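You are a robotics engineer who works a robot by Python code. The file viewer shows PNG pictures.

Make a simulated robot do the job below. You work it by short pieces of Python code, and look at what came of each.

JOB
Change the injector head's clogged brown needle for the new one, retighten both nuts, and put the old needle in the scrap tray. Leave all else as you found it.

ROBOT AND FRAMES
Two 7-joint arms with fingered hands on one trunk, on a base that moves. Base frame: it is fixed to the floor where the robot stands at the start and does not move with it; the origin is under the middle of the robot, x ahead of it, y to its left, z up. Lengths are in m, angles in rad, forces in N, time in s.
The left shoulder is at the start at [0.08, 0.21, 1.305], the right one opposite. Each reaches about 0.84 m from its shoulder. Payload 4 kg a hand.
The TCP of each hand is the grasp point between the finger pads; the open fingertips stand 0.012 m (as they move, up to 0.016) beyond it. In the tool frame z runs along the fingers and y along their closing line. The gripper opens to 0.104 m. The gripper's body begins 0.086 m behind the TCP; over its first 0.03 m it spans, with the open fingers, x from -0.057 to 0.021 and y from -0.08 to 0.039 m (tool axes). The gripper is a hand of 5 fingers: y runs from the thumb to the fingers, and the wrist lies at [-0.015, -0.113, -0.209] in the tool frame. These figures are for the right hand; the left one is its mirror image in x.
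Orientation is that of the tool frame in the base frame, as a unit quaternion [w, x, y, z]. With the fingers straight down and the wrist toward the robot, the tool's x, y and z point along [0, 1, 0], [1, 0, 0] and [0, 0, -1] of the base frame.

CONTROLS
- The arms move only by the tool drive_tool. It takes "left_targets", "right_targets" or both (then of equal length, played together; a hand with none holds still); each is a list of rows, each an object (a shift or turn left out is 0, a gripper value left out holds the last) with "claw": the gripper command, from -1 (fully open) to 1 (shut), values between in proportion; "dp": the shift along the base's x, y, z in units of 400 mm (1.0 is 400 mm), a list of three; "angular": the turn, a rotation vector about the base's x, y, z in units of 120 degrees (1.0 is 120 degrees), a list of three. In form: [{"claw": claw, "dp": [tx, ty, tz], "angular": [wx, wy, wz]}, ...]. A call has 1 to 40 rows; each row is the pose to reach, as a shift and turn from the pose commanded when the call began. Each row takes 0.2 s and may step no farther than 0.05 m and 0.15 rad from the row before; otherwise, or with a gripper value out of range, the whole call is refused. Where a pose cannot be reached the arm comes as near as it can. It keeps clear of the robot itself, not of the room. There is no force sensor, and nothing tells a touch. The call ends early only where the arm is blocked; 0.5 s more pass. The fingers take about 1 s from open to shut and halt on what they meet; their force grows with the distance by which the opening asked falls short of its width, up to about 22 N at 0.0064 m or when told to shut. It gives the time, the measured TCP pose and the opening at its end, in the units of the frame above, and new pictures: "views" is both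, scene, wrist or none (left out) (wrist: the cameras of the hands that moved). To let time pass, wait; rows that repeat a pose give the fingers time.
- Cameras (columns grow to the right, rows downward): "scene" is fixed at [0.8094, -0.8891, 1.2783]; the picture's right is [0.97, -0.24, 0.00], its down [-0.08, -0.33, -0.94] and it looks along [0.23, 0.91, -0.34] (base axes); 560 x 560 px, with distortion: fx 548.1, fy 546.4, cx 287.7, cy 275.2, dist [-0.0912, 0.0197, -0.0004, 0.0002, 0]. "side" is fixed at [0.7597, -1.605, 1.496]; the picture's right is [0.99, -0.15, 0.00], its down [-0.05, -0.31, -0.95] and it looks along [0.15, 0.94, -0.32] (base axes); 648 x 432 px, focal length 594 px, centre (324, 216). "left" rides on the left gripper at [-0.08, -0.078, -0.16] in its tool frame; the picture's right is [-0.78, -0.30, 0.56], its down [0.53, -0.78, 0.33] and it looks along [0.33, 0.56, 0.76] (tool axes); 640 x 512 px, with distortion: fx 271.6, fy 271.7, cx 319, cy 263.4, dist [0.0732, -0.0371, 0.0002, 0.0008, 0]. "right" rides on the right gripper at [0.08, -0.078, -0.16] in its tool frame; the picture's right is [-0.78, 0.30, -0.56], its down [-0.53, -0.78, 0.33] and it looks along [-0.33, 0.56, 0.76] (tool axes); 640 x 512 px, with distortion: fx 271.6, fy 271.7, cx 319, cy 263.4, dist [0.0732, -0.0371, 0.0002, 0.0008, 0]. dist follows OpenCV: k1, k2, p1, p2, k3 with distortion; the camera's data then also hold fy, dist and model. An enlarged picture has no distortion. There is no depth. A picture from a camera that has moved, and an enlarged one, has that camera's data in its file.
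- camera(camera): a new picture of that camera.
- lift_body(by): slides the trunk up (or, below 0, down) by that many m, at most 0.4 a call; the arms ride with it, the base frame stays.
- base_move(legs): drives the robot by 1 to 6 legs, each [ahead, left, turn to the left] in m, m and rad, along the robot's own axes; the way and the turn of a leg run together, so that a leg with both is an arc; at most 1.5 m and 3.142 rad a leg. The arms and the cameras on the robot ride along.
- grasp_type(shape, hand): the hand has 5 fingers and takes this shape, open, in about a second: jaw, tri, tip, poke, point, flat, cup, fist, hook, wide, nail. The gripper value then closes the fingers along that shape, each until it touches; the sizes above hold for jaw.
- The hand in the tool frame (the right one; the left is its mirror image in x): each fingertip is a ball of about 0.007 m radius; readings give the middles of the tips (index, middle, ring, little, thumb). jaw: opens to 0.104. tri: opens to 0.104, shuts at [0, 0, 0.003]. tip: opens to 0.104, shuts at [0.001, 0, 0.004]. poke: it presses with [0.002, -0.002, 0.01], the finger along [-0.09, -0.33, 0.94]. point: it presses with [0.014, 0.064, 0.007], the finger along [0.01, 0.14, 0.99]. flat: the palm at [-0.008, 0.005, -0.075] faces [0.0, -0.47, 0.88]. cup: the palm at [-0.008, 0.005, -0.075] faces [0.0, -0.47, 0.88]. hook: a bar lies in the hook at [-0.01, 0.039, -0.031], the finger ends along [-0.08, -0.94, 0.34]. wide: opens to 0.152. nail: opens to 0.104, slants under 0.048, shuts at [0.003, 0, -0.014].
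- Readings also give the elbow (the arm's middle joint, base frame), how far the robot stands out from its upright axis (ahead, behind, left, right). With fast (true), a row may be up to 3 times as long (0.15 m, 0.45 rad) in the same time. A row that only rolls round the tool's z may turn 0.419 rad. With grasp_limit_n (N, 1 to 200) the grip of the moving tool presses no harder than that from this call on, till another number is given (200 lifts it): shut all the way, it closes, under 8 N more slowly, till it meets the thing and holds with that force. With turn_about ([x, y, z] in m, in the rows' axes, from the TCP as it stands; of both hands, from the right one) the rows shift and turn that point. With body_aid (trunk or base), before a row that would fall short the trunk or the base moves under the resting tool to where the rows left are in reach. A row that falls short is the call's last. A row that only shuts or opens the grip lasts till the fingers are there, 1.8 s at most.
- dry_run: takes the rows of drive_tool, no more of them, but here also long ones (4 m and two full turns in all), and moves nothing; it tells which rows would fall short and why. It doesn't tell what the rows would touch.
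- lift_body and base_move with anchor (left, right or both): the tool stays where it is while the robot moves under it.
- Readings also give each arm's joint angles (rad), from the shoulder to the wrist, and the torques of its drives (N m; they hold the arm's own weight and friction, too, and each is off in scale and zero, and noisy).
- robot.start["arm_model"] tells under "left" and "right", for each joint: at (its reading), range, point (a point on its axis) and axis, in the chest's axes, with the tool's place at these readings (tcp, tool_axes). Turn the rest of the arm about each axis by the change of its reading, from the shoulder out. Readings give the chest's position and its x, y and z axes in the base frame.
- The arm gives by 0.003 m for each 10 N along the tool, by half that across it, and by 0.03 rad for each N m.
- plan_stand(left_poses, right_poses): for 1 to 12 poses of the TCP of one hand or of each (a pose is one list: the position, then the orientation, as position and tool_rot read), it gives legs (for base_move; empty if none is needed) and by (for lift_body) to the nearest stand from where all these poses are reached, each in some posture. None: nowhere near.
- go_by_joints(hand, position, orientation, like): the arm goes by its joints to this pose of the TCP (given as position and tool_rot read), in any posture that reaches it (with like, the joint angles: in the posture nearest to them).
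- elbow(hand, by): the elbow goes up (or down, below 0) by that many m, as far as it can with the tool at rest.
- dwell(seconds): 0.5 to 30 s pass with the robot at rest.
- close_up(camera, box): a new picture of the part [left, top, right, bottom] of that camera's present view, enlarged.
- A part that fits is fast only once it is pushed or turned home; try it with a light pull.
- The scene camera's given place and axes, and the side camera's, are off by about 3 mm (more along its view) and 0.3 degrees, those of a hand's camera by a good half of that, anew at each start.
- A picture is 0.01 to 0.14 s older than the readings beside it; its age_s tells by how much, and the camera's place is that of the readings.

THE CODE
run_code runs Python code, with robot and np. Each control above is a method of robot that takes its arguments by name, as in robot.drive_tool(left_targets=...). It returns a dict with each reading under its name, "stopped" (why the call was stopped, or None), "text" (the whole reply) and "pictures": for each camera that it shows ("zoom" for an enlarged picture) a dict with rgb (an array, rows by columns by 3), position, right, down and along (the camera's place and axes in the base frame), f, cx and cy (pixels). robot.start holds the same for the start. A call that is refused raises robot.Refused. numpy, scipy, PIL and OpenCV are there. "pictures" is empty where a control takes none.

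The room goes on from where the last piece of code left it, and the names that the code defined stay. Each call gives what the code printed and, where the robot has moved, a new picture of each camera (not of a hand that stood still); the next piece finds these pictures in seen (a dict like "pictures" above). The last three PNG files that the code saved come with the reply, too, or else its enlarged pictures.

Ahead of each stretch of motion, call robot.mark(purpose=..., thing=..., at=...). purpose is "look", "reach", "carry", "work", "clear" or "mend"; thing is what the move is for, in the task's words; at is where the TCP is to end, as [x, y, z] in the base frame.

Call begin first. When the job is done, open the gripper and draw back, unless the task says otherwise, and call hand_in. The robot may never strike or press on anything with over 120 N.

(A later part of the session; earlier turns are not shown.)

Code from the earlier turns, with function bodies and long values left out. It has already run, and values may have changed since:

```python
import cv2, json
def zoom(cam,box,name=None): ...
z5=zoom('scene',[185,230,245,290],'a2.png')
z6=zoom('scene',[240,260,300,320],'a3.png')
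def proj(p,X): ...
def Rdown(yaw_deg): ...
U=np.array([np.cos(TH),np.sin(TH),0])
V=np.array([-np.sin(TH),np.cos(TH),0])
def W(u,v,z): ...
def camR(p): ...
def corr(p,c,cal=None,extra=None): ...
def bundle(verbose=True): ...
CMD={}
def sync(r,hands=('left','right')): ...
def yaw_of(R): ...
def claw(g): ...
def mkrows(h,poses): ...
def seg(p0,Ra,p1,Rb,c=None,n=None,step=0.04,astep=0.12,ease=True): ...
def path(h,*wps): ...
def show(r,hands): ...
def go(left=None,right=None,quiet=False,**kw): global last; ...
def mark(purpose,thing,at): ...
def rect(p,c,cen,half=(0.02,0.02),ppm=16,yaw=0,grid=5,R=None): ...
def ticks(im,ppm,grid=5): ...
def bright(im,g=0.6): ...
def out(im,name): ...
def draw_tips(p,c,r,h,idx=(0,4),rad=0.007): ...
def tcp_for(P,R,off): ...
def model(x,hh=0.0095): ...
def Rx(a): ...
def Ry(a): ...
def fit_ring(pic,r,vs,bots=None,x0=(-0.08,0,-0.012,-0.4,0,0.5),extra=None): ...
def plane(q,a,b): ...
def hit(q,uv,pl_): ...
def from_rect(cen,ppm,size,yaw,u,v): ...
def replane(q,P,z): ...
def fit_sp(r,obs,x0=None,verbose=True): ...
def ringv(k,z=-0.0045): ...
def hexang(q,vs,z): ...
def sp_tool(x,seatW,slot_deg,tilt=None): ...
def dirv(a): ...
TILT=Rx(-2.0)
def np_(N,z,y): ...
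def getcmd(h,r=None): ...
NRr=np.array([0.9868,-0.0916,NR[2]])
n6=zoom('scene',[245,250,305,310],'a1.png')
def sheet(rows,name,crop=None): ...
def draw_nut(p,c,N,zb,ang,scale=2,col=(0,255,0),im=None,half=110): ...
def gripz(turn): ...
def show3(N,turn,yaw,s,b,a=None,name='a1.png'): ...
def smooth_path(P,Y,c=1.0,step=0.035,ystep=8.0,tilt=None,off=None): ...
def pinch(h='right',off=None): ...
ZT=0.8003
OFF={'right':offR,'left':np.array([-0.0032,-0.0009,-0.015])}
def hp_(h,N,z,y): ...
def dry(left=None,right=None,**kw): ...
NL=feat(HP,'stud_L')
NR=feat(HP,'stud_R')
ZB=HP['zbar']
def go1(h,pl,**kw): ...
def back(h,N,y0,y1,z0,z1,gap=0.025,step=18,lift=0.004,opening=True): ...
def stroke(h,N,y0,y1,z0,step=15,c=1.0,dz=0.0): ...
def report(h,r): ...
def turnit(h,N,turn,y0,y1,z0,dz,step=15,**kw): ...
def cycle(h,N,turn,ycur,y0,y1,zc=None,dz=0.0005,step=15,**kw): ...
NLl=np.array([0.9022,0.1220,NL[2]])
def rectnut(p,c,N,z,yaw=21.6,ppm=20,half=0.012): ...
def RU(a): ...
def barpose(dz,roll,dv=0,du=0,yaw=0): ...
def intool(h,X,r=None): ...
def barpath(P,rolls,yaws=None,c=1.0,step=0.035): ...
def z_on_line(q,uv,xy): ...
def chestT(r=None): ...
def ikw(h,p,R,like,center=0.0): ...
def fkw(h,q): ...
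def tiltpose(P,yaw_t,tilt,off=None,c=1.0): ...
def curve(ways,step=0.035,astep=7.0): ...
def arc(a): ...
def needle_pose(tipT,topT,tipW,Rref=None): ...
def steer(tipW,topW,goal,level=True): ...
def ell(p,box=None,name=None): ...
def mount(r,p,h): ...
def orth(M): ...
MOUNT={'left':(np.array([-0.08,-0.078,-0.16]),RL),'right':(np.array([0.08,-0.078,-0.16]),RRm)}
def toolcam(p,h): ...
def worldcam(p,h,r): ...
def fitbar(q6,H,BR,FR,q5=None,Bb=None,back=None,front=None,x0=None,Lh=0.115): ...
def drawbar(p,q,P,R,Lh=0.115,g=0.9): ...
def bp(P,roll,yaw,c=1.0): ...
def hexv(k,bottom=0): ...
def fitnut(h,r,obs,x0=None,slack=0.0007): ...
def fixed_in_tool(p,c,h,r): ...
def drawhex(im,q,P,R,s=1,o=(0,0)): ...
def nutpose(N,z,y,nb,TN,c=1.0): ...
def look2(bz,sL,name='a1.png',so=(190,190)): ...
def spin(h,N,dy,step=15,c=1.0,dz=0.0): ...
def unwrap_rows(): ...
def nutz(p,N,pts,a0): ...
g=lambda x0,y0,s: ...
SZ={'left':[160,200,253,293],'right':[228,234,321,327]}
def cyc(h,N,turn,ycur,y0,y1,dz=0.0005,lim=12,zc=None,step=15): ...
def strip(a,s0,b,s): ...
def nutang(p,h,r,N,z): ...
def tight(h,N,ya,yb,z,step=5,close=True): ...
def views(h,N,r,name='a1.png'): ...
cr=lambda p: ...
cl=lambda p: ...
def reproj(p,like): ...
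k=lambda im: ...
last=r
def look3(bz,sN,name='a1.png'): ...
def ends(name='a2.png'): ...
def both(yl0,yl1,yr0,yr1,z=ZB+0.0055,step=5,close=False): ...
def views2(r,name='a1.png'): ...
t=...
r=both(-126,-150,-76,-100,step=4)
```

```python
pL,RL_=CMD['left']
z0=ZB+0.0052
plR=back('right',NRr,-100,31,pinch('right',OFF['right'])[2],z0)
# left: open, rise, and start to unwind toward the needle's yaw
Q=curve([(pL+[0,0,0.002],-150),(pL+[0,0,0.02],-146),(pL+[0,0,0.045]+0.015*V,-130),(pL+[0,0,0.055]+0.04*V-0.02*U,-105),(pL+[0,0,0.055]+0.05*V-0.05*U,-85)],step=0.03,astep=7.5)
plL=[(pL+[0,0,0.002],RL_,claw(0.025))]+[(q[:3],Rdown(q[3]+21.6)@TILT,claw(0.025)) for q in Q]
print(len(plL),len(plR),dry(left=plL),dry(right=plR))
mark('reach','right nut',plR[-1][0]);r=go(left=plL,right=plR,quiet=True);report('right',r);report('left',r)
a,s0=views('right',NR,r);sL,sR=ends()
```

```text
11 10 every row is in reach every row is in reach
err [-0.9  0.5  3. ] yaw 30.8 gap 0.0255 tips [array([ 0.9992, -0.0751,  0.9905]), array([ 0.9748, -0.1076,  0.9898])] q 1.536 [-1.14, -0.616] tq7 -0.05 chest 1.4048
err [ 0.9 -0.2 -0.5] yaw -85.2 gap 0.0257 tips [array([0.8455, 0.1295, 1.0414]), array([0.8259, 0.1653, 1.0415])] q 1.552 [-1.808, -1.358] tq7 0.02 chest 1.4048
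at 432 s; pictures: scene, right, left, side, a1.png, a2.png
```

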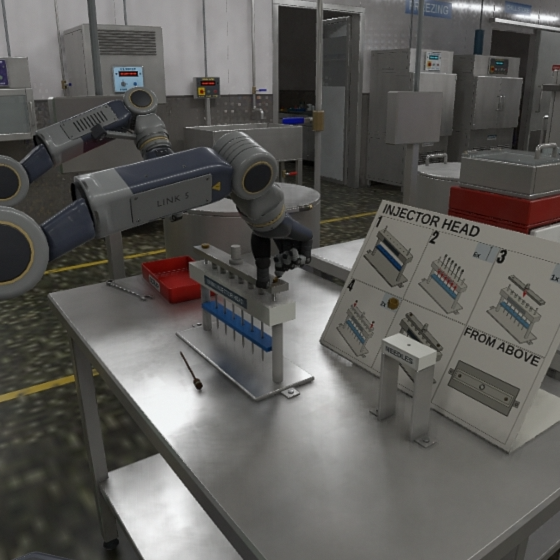

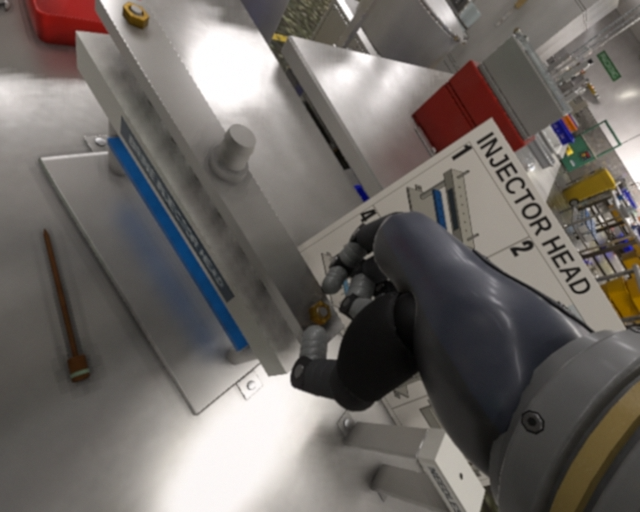

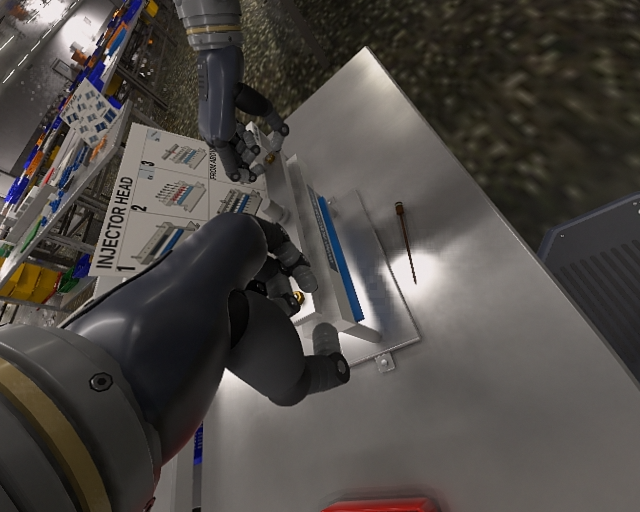

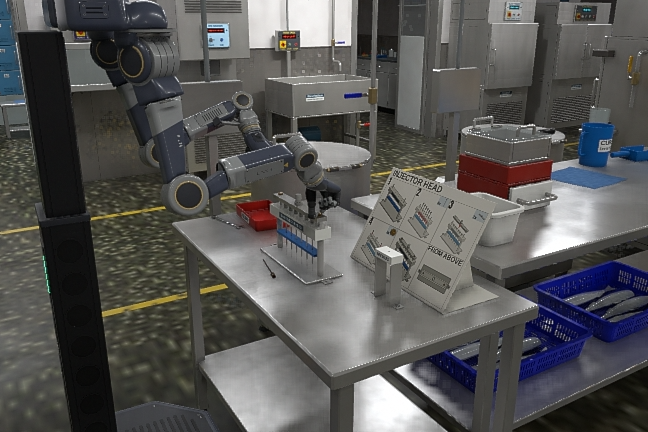

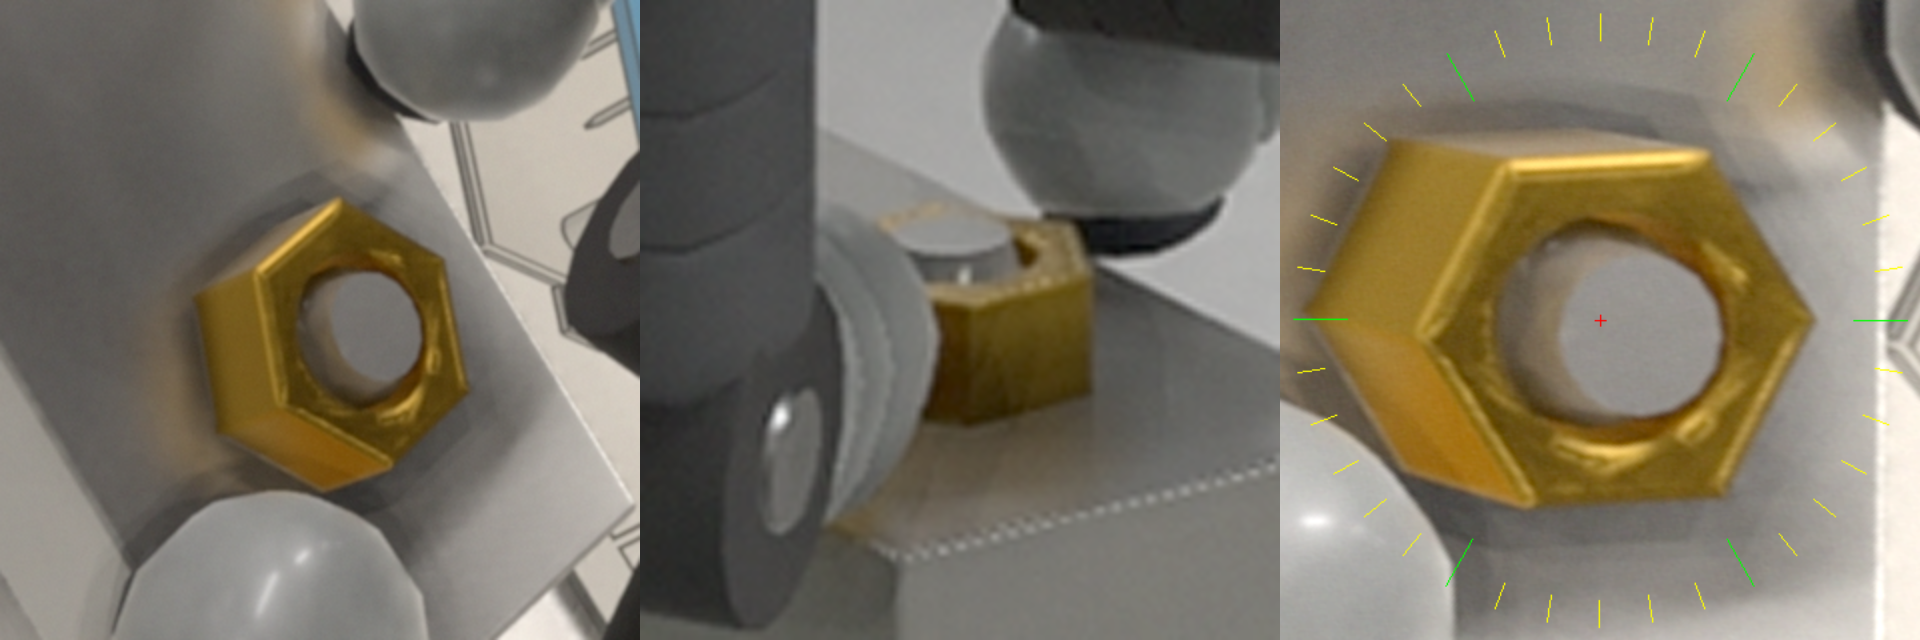

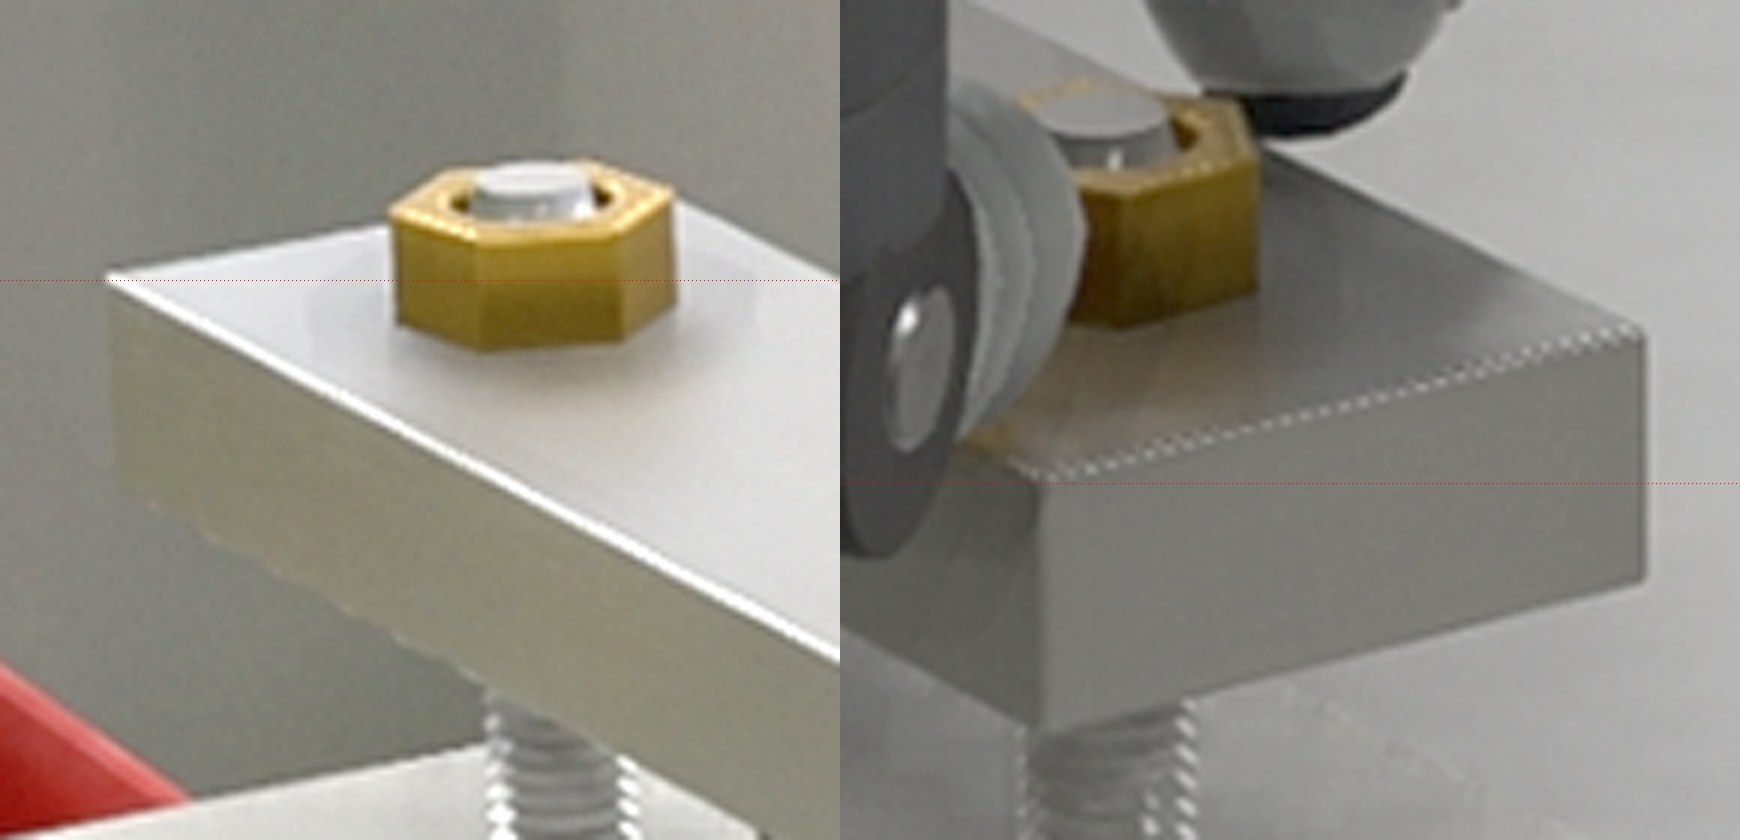

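```python
r,a,s0=tight('right',NRr,31,-5,ZB+0.0052,step=4);sL,sR=ends()
```

```text
err [-2.   2.6  1.9] yaw -4.0 gap 0.0082 tips [array([ 0.9964, -0.0855,  0.9883]), array([ 0.9749, -0.0967,  0.989 ])] q 1.663 [-1.068, 0.157] tq7 -0.01 chest 1.406
[0.0025, 0.011, -0.0137] [-0.0017, -0.0128, -0.0153] [1.09, 3.98, 2.28, 3.49, -0.9, 0.0, -0.01]
at 435 s; pictures: scene, right, side, a1.png, a2.png
```

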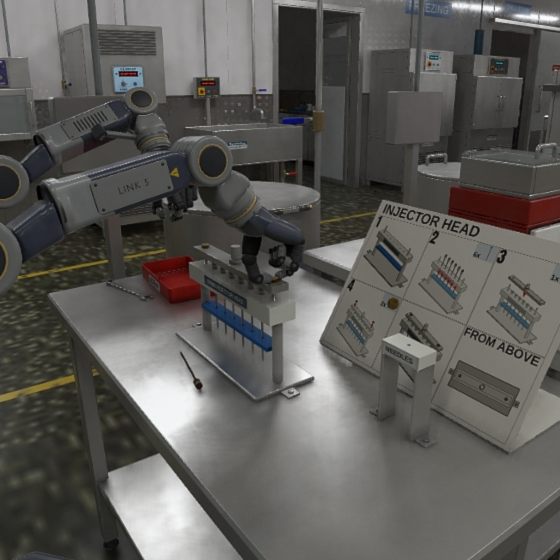

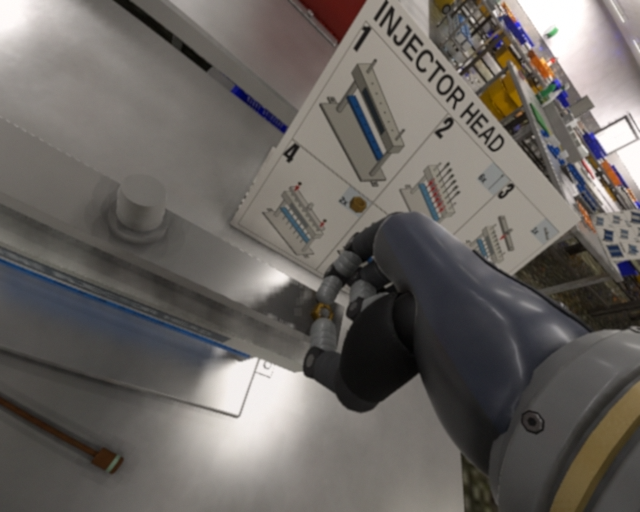

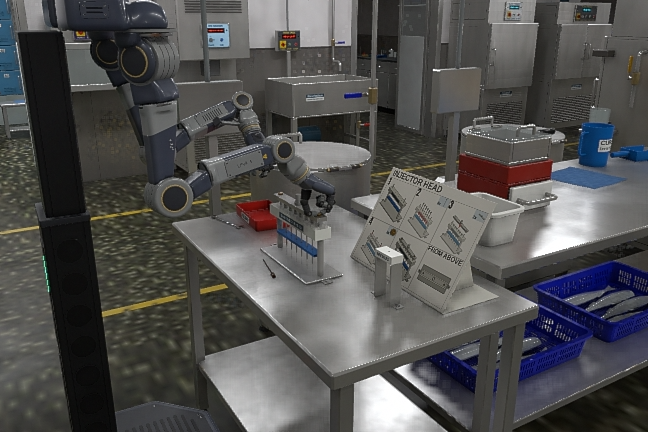

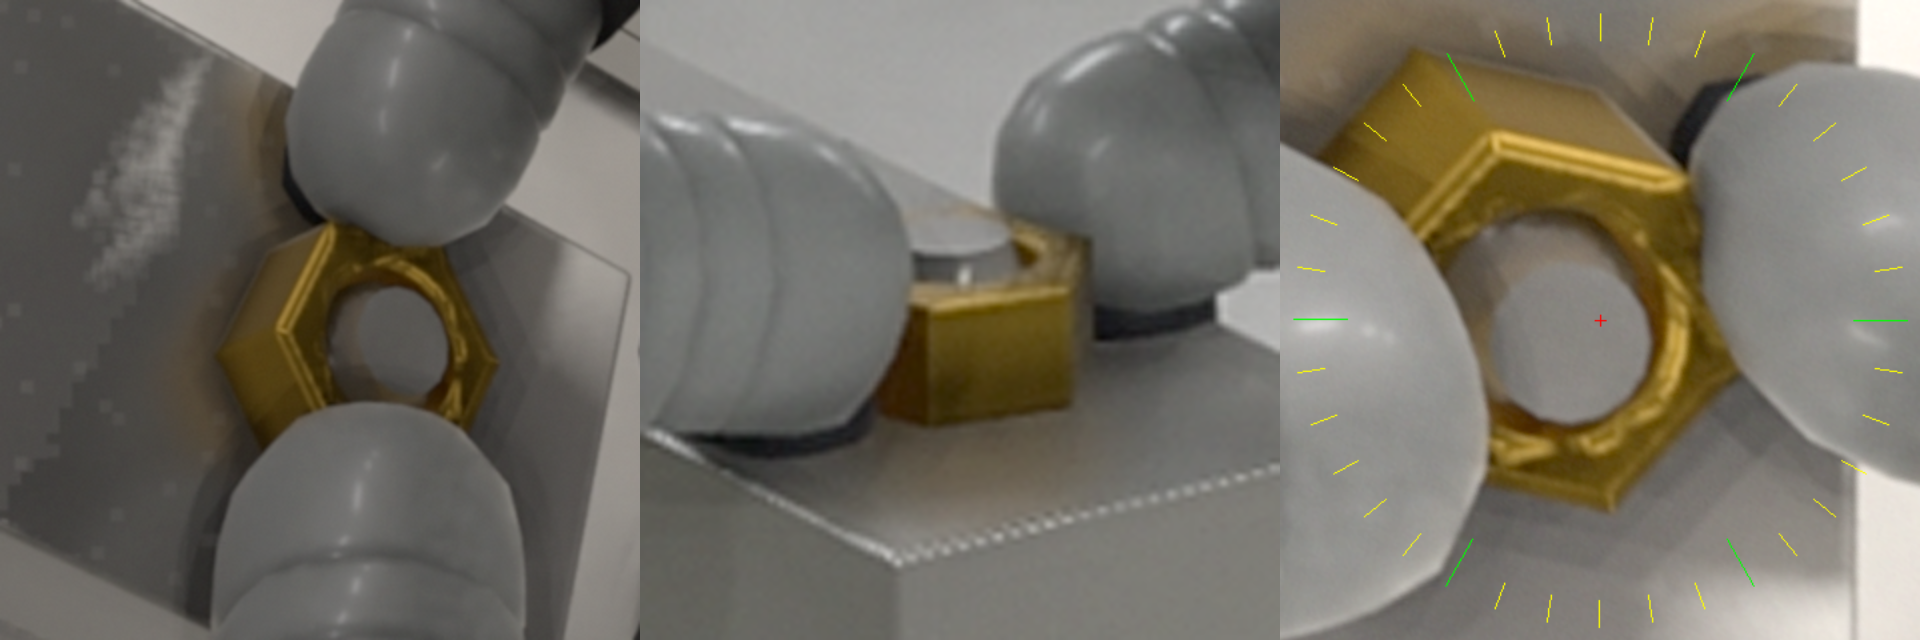

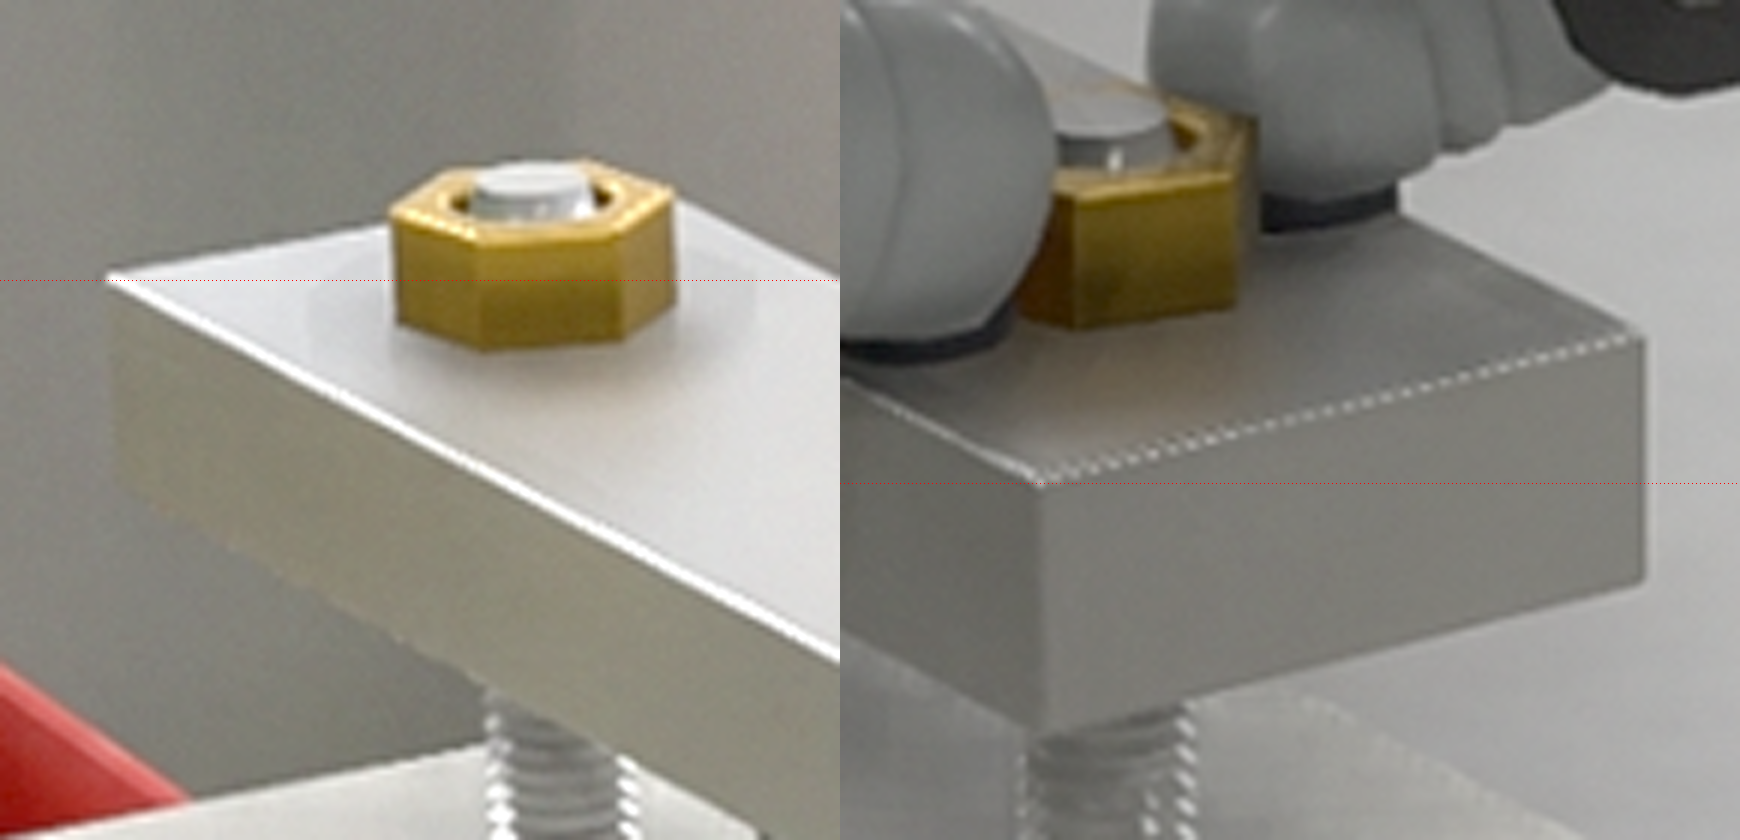

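```python
r,a,s0=tight('right',NRr,-5,-17,ZB+0.0052,step=3,close=False);sL,sR=ends()
```

```text
err [-1.2  4.   3.8] yaw -16.4 gap 0.0083 tips [array([ 0.9977, -0.0867,  0.9902]), array([ 0.9732, -0.0914,  0.9906])] q 1.66 [-1.127, 0.492] tq7 -0.08 chest 1.4064
[0.0025, 0.011, -0.0137] [0.0001, -0.0138, -0.0151] [2.02, 4.34, 2.8, 3.17, -1.27, -0.69, -0.08]
at 436 s; pictures: scene, right, side, a1.png, a2.png
```

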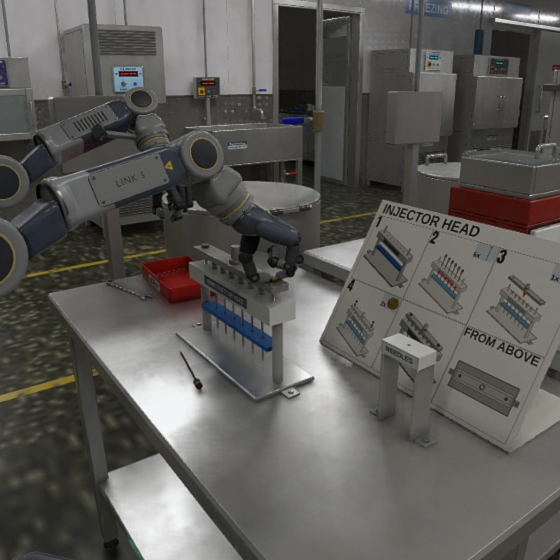

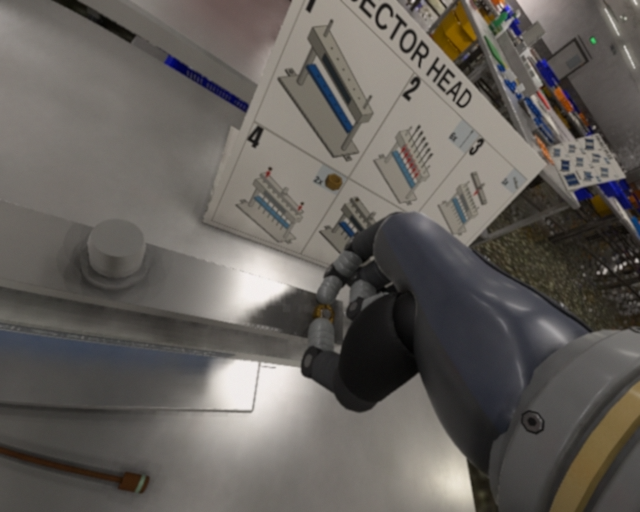

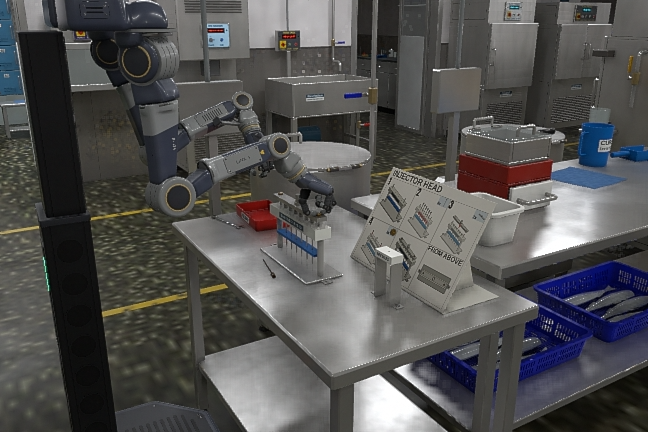

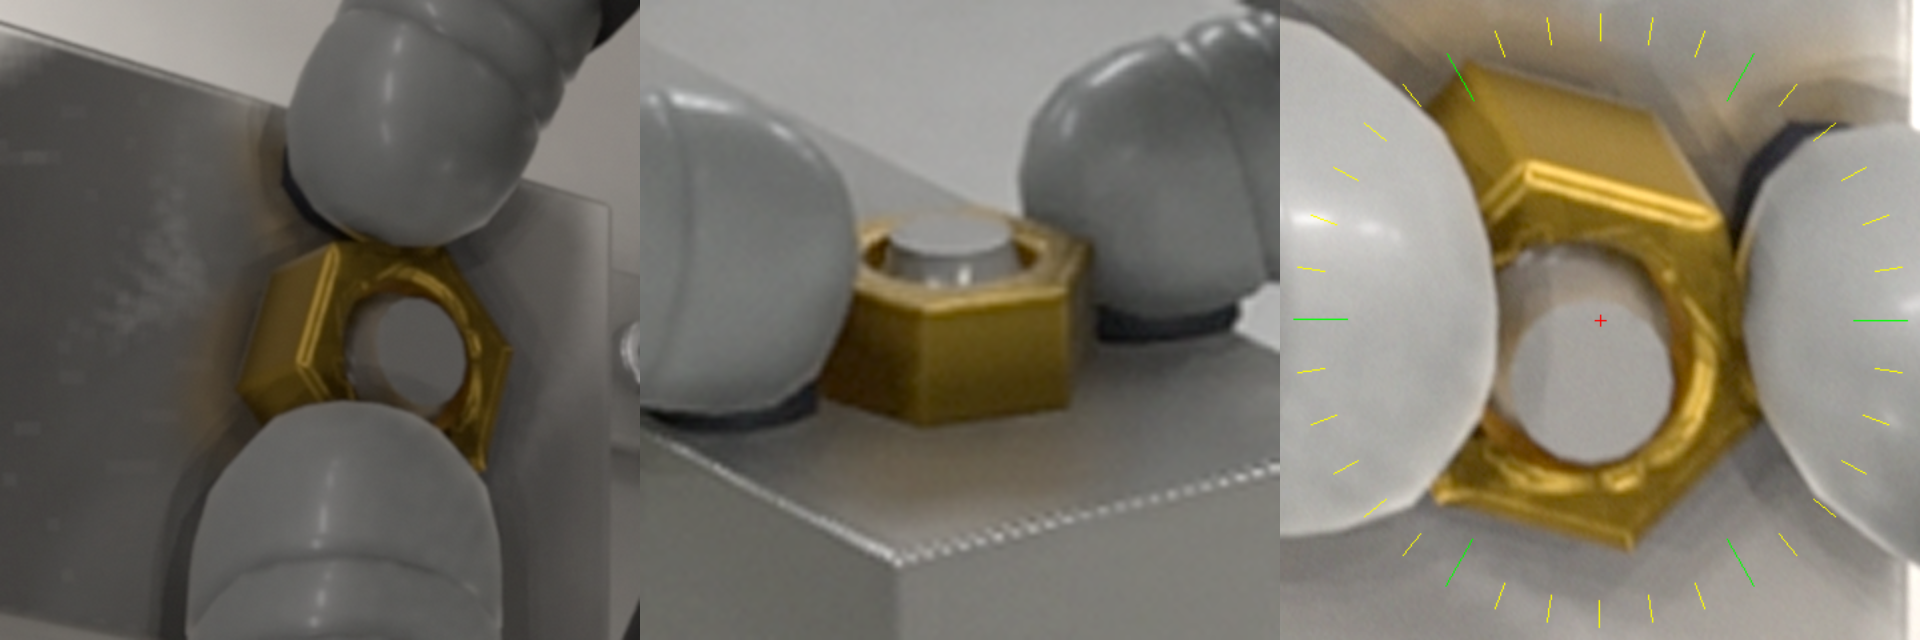

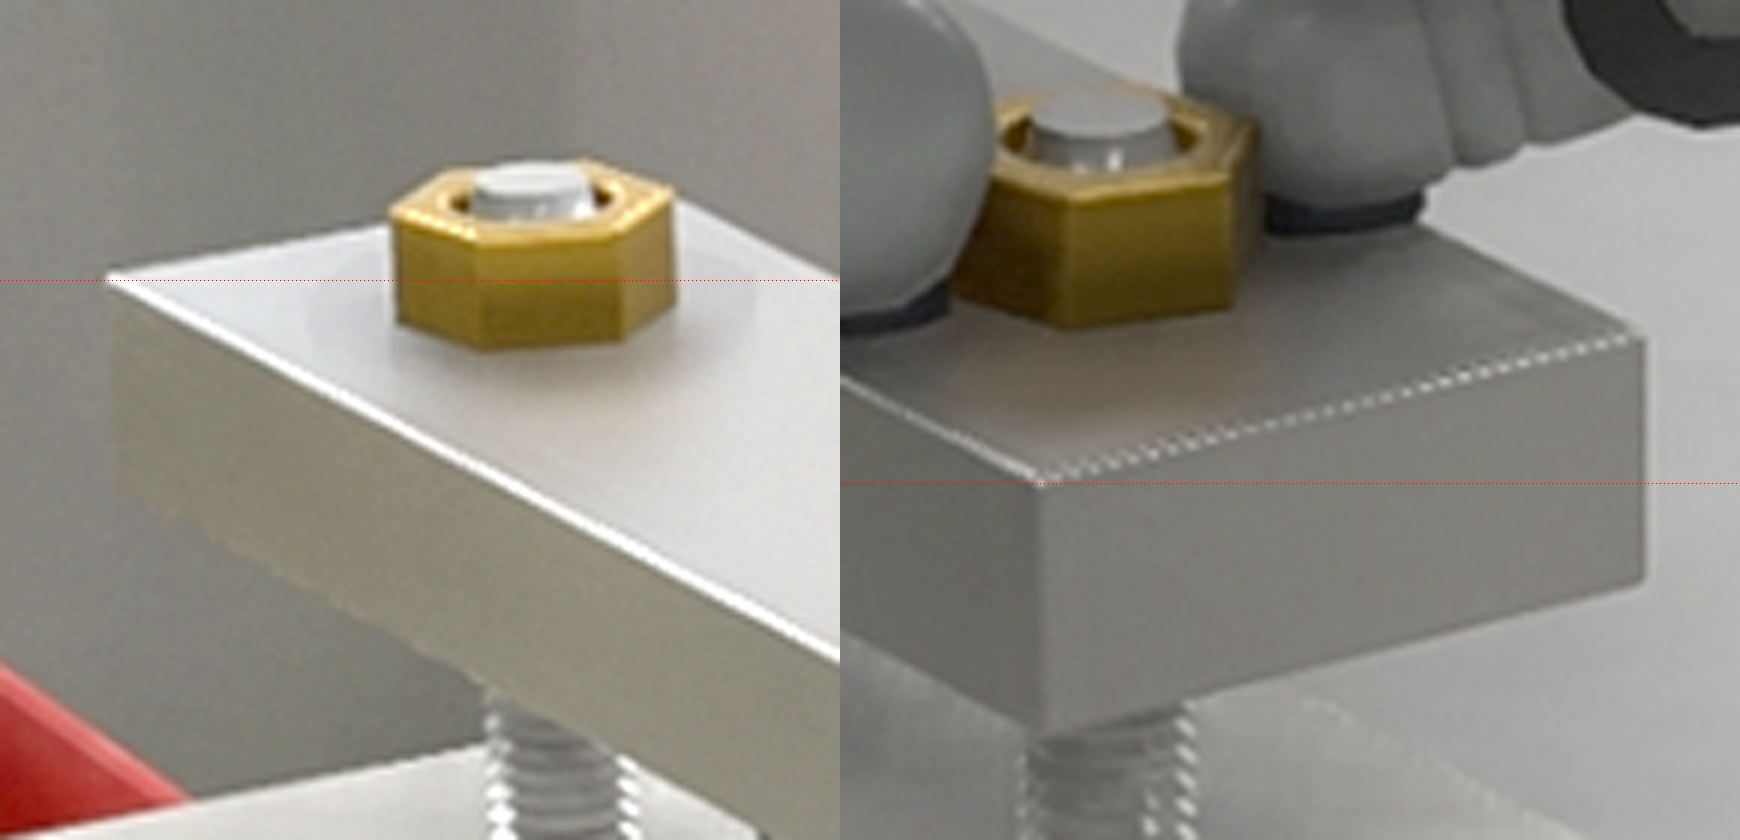

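```python
p_,R_=CMD['right']
pl=[(p_+[0,0,0.002],R_,claw(0.03)),(p_+[0,0,0.005],R_,claw(0.03)),(p_+[0,0,0.02],R_,claw(0.03)),(p_+[0,0,0.045]-0.01*V,R_,claw(0.04)),(p_+[0,0,0.065]-0.03*V-0.01*U,R_,claw(0.05))]
mark('clear','right nut',pl[-1][0]);r=go(right=pl,quiet=True);report('right',r)
fL=zoom('scene',[176,218,236,278]);fRr=zoom('scene',[245,250,305,310])
def pair(ref,now,N):
    u=proj(corr(now,'scene'),[N[0],N[1],ZB+0.003]);x0,y0=int(u[0])-60,int(u[1])-45
    k=lambda im:cv2.resize(bright(im,0.8)[y0:y0+90,x0:x0+120],None,fx=7,fy=7,interpolation=cv2.INTER_CUBIC)
    im=np.hstack([k(reproj(ref,now)),k(now['rgb'])])
    for y in range(0,630,35): im[y,::5]=(255,0,0)
    return im,(x0,y0)
A,oL=pair(z5,fL,NL);B,oR=pair(z6,fRr,NR);out(np.vstack([A,B]),'a1.png');print(oL,oR,fL['f'],z5['f'],fRr['f'],z6['f'])
```

```text
err [ 0.7  3.1 -0.8] yaw -17.1 gap 0.0503 tips [array([ 1.0219, -0.1195,  1.0497]), array([ 0.9583, -0.124 ,  1.0485])] q 1.831 [-1.333, 0.398] tq7 -0.01 chest 1.4056
(214, 218) (205, 232) 5075.1 5082.3 5096.9 5089.6
at 438 s; pictures: scene, right, side, a1.png
```

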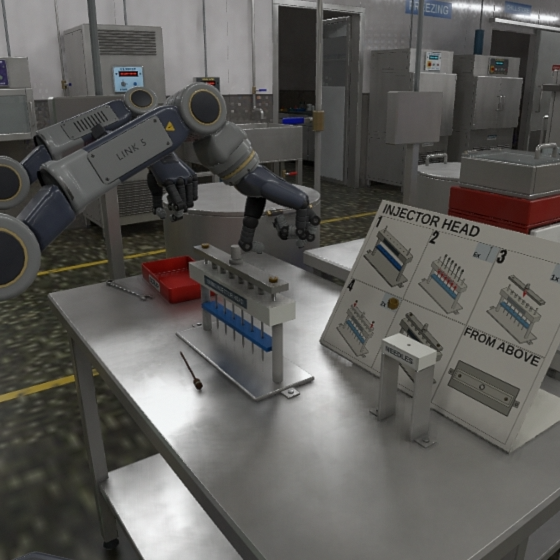

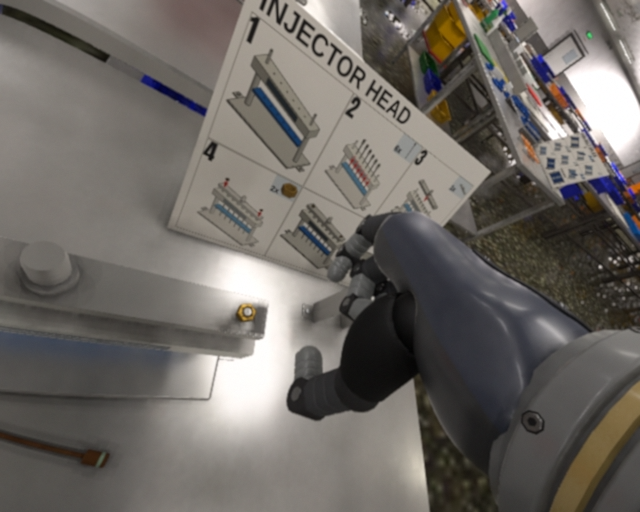

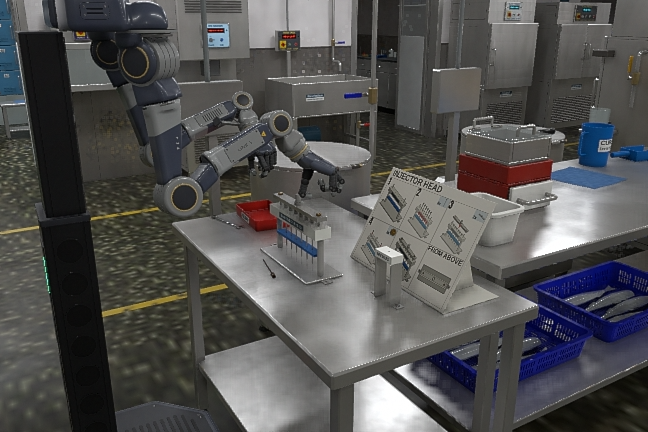

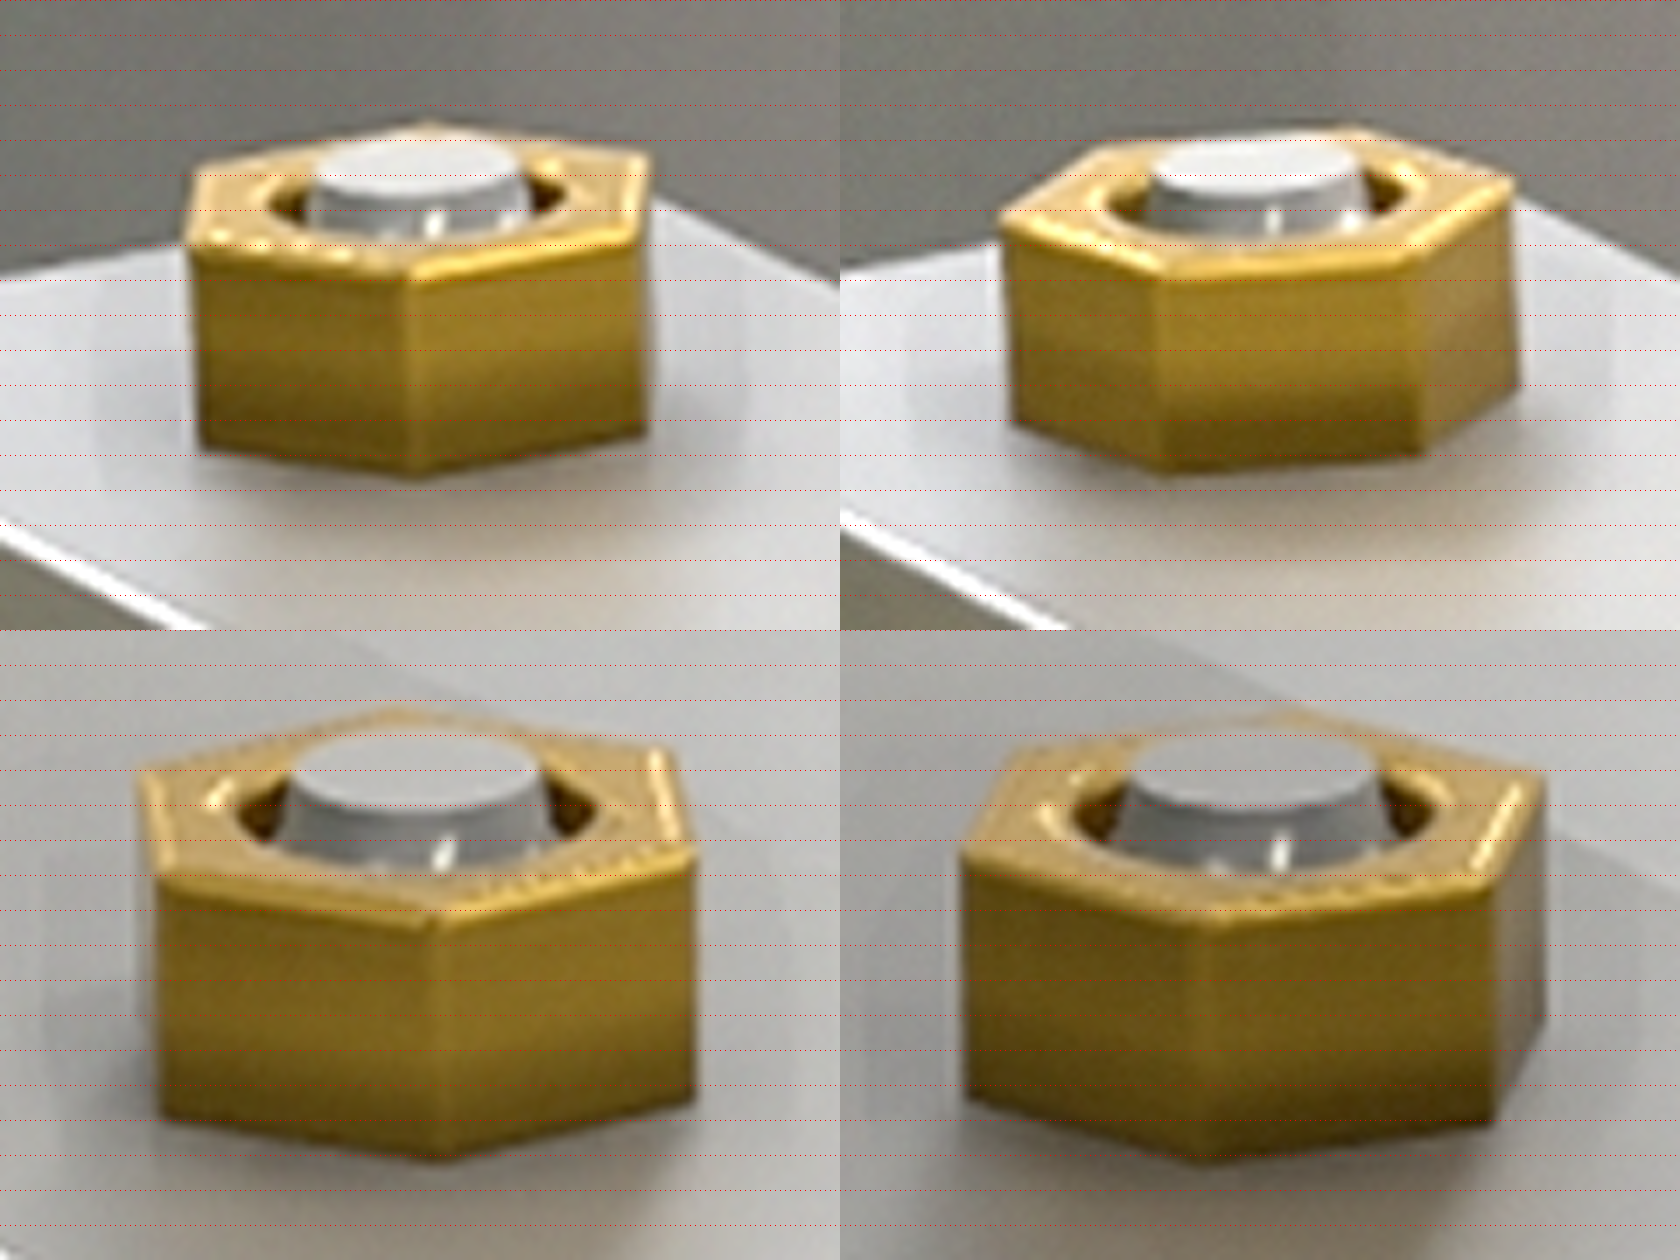

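```python
ims=[]
for nm,h,N in(('n2','right',NR),('n4','right',NR),('n5','right',NR),('n7','right',NR),('n8','right',NR),('b0','left',NL)):
    p=globals()[nm];Rt_=camR(p)@MOUNT[h][1].T;Pt_=np.array(p['position'])-Rt_@MOUNT[h][0]
    print(nm,'yaw',round(yaw_of(Rt_)-21.6,1),'tcp',Pt_.round(4))
    ims.append(rectnut(p,h,N,ZB+0.0067))
out(np.vstack([np.hstack(ims[:3]),np.hstack(ims[3:])]),'a1.png')
out(cv2.resize(bright(n6['rgb'],0.8)[220:340,200:340],None,fx=7,fy=7,interpolation=cv2.INTER_CUBIC),'a2.png')
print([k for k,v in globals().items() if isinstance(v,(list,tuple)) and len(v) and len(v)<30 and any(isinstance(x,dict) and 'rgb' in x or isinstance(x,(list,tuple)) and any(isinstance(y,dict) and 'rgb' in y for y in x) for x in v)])
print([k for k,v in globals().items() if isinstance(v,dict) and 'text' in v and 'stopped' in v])
```

```text
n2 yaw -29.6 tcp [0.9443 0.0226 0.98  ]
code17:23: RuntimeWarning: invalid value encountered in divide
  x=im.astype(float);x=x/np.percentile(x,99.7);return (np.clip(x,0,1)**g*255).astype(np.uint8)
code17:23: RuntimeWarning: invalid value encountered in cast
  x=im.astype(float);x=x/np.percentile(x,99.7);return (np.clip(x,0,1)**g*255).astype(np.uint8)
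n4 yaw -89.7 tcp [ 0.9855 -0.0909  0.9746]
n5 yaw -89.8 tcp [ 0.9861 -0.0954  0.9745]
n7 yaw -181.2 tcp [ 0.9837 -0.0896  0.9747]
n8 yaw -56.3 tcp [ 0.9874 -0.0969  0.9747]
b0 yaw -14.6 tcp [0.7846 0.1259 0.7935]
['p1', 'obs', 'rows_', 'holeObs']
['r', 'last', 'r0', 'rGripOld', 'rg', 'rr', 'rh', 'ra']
at 438 s; pictures: a1.png, a2.png
```

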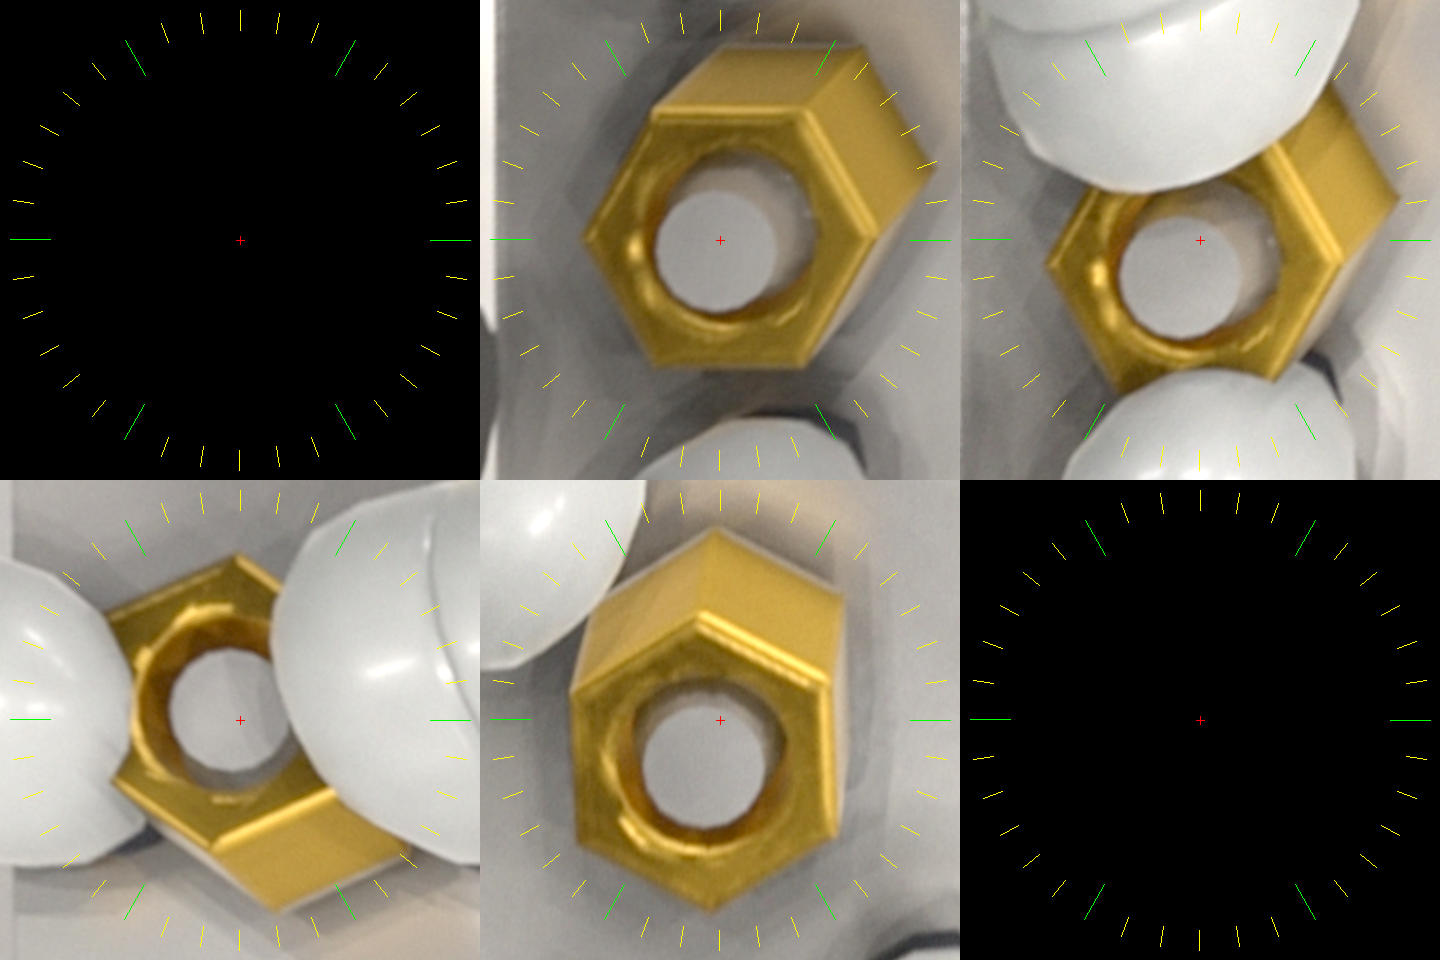

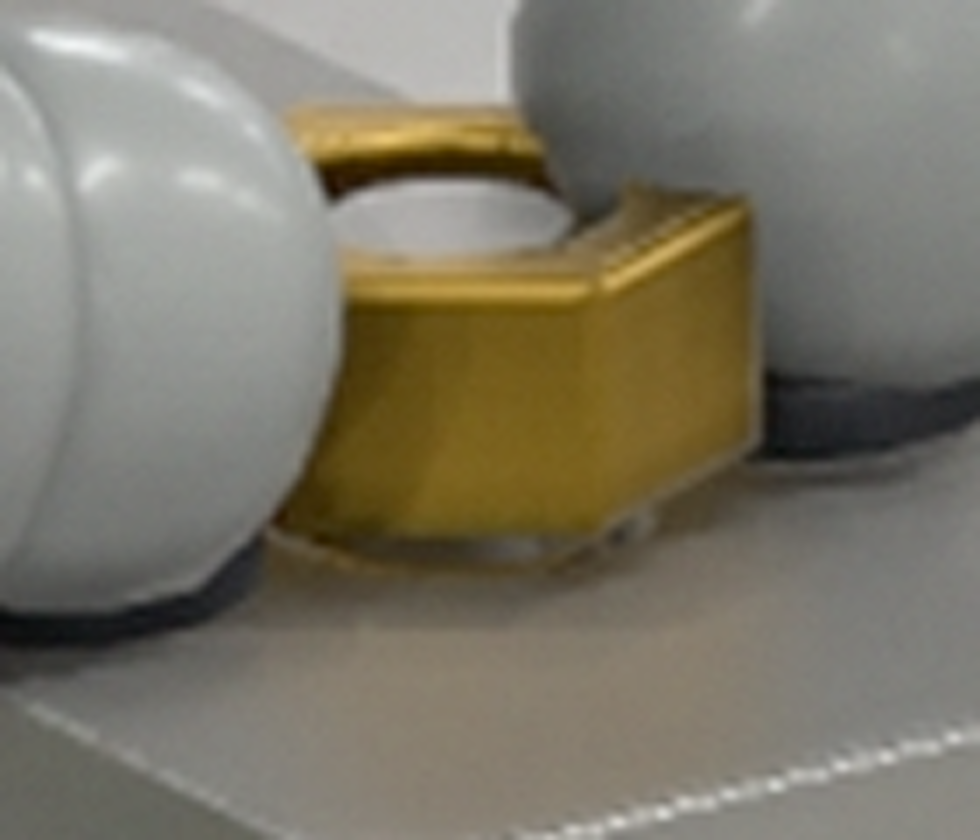

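```python
f7=g(200,220,7)
print('n6',nutz(n6,NR,[(*f7(597,536),0,0),(*f7(765,441),60,0),(*f7(595,297),0,1),(*f7(753,201),60,1)],-72))
fl=g(oL[0],oL[1],7);fr=g(oR[0],oR[1],7)
def fake(now): return now
print('L ref',nutz(fL,NL,[(*fl(418,481),0,0),(*fl(648,436),60,0),(*fl(200,450),-60,0),(*fl(411,282),0,1),(*fl(641,242),60,1),(*fl(187,249),-60,1)],-98))
print('L now',nutz(fL,NL,[(*fl(325,477),0,0),(*fl(585,456),60,0),(*fl(174,428),-60,0),(*fl(681,386),120,0),(*fl(315,279),0,1),(*fl(574,260),60,1),(*fl(160,222),-60,1),(*fl(674,186),120,1)],-120))
print('R ref',nutz(fRr,NR,[(*fr(440,1165-630),0,0),(*fr(697,1101-630),60,0),(*fr(160,1116-630),-60,0),(*fr(434,926-630),0,1),(*fr(697,859-630),60,1),(*fr(156,882-630),-60,1)],-98))
print('R now',nutz(fRr,NR,[(*fr(362,1168-630),0,0),(*fr(655,1123-630),60,0),(*fr(125,1099-630),-60,0),(*fr(362,930-630),0,1),(*fr(654,889-630),60,1),(*fr(121,859-630),-60,1)],-113))
```

```text
n6 (np.float64(1.95), np.float64(-74.6), np.float64(-0.21), np.float64(1.45))
L ref (np.float64(0.15), np.float64(-98.4), np.float64(-0.03), np.float64(1.47))
L now (np.float64(0.22), np.float64(-118.8), np.float64(-0.1), np.float64(1.4))
R ref (np.float64(0.15), np.float64(-98.9), np.float64(-0.15), np.float64(1.53))
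R now (np.float64(0.06), np.float64(-112.6), np.float64(-0.18), np.float64(1.71))
at 438 s; pictures: none, as the robot has not moved
```

```python
pcl=robot.camera(camera='left')['pictures']['left'];pcr=robot.camera(camera='right')['pictures']['right']
hub0=W(0.768,-0.39,ZT+0.006);mid=W(0.786,-0.325,ZT+0.004)
def zoomat(cam,X,hw,hh,r=None):
    p=robot.camera(camera=cam)['pictures'][cam];q=corr(p,cam) if cam in('scene','side') else worldcam(p,cam,r or last)
    u=proj(q,X);H_,W_=p['rgb'].shape[:2];x=int(np.clip(u[0],hw,W_-hw-1));y=int(np.clip(u[1],hh,H_-hh-1))
    z=zoom(cam,[x-hw,y-hh,x+hw,y+hh]);return corr(z,cam) if cam in('scene','side') else worldcam(z,cam,r or last)
ns=zoomat('scene',mid,47,47);nl=zoomat('left',mid,75,60);nr=zoomat('right',hub0,80,64)
ims=[ticks(bright(rect(q,None,W(0.786,-0.325,ZT+0.006),(0.04,0.095),5,yaw=21.5),0.8),5,10) for q in(ns,nl,nr)]
out(np.hstack(ims),'a1.png')
```

```text
at 438 s; pictures: a1.png
```

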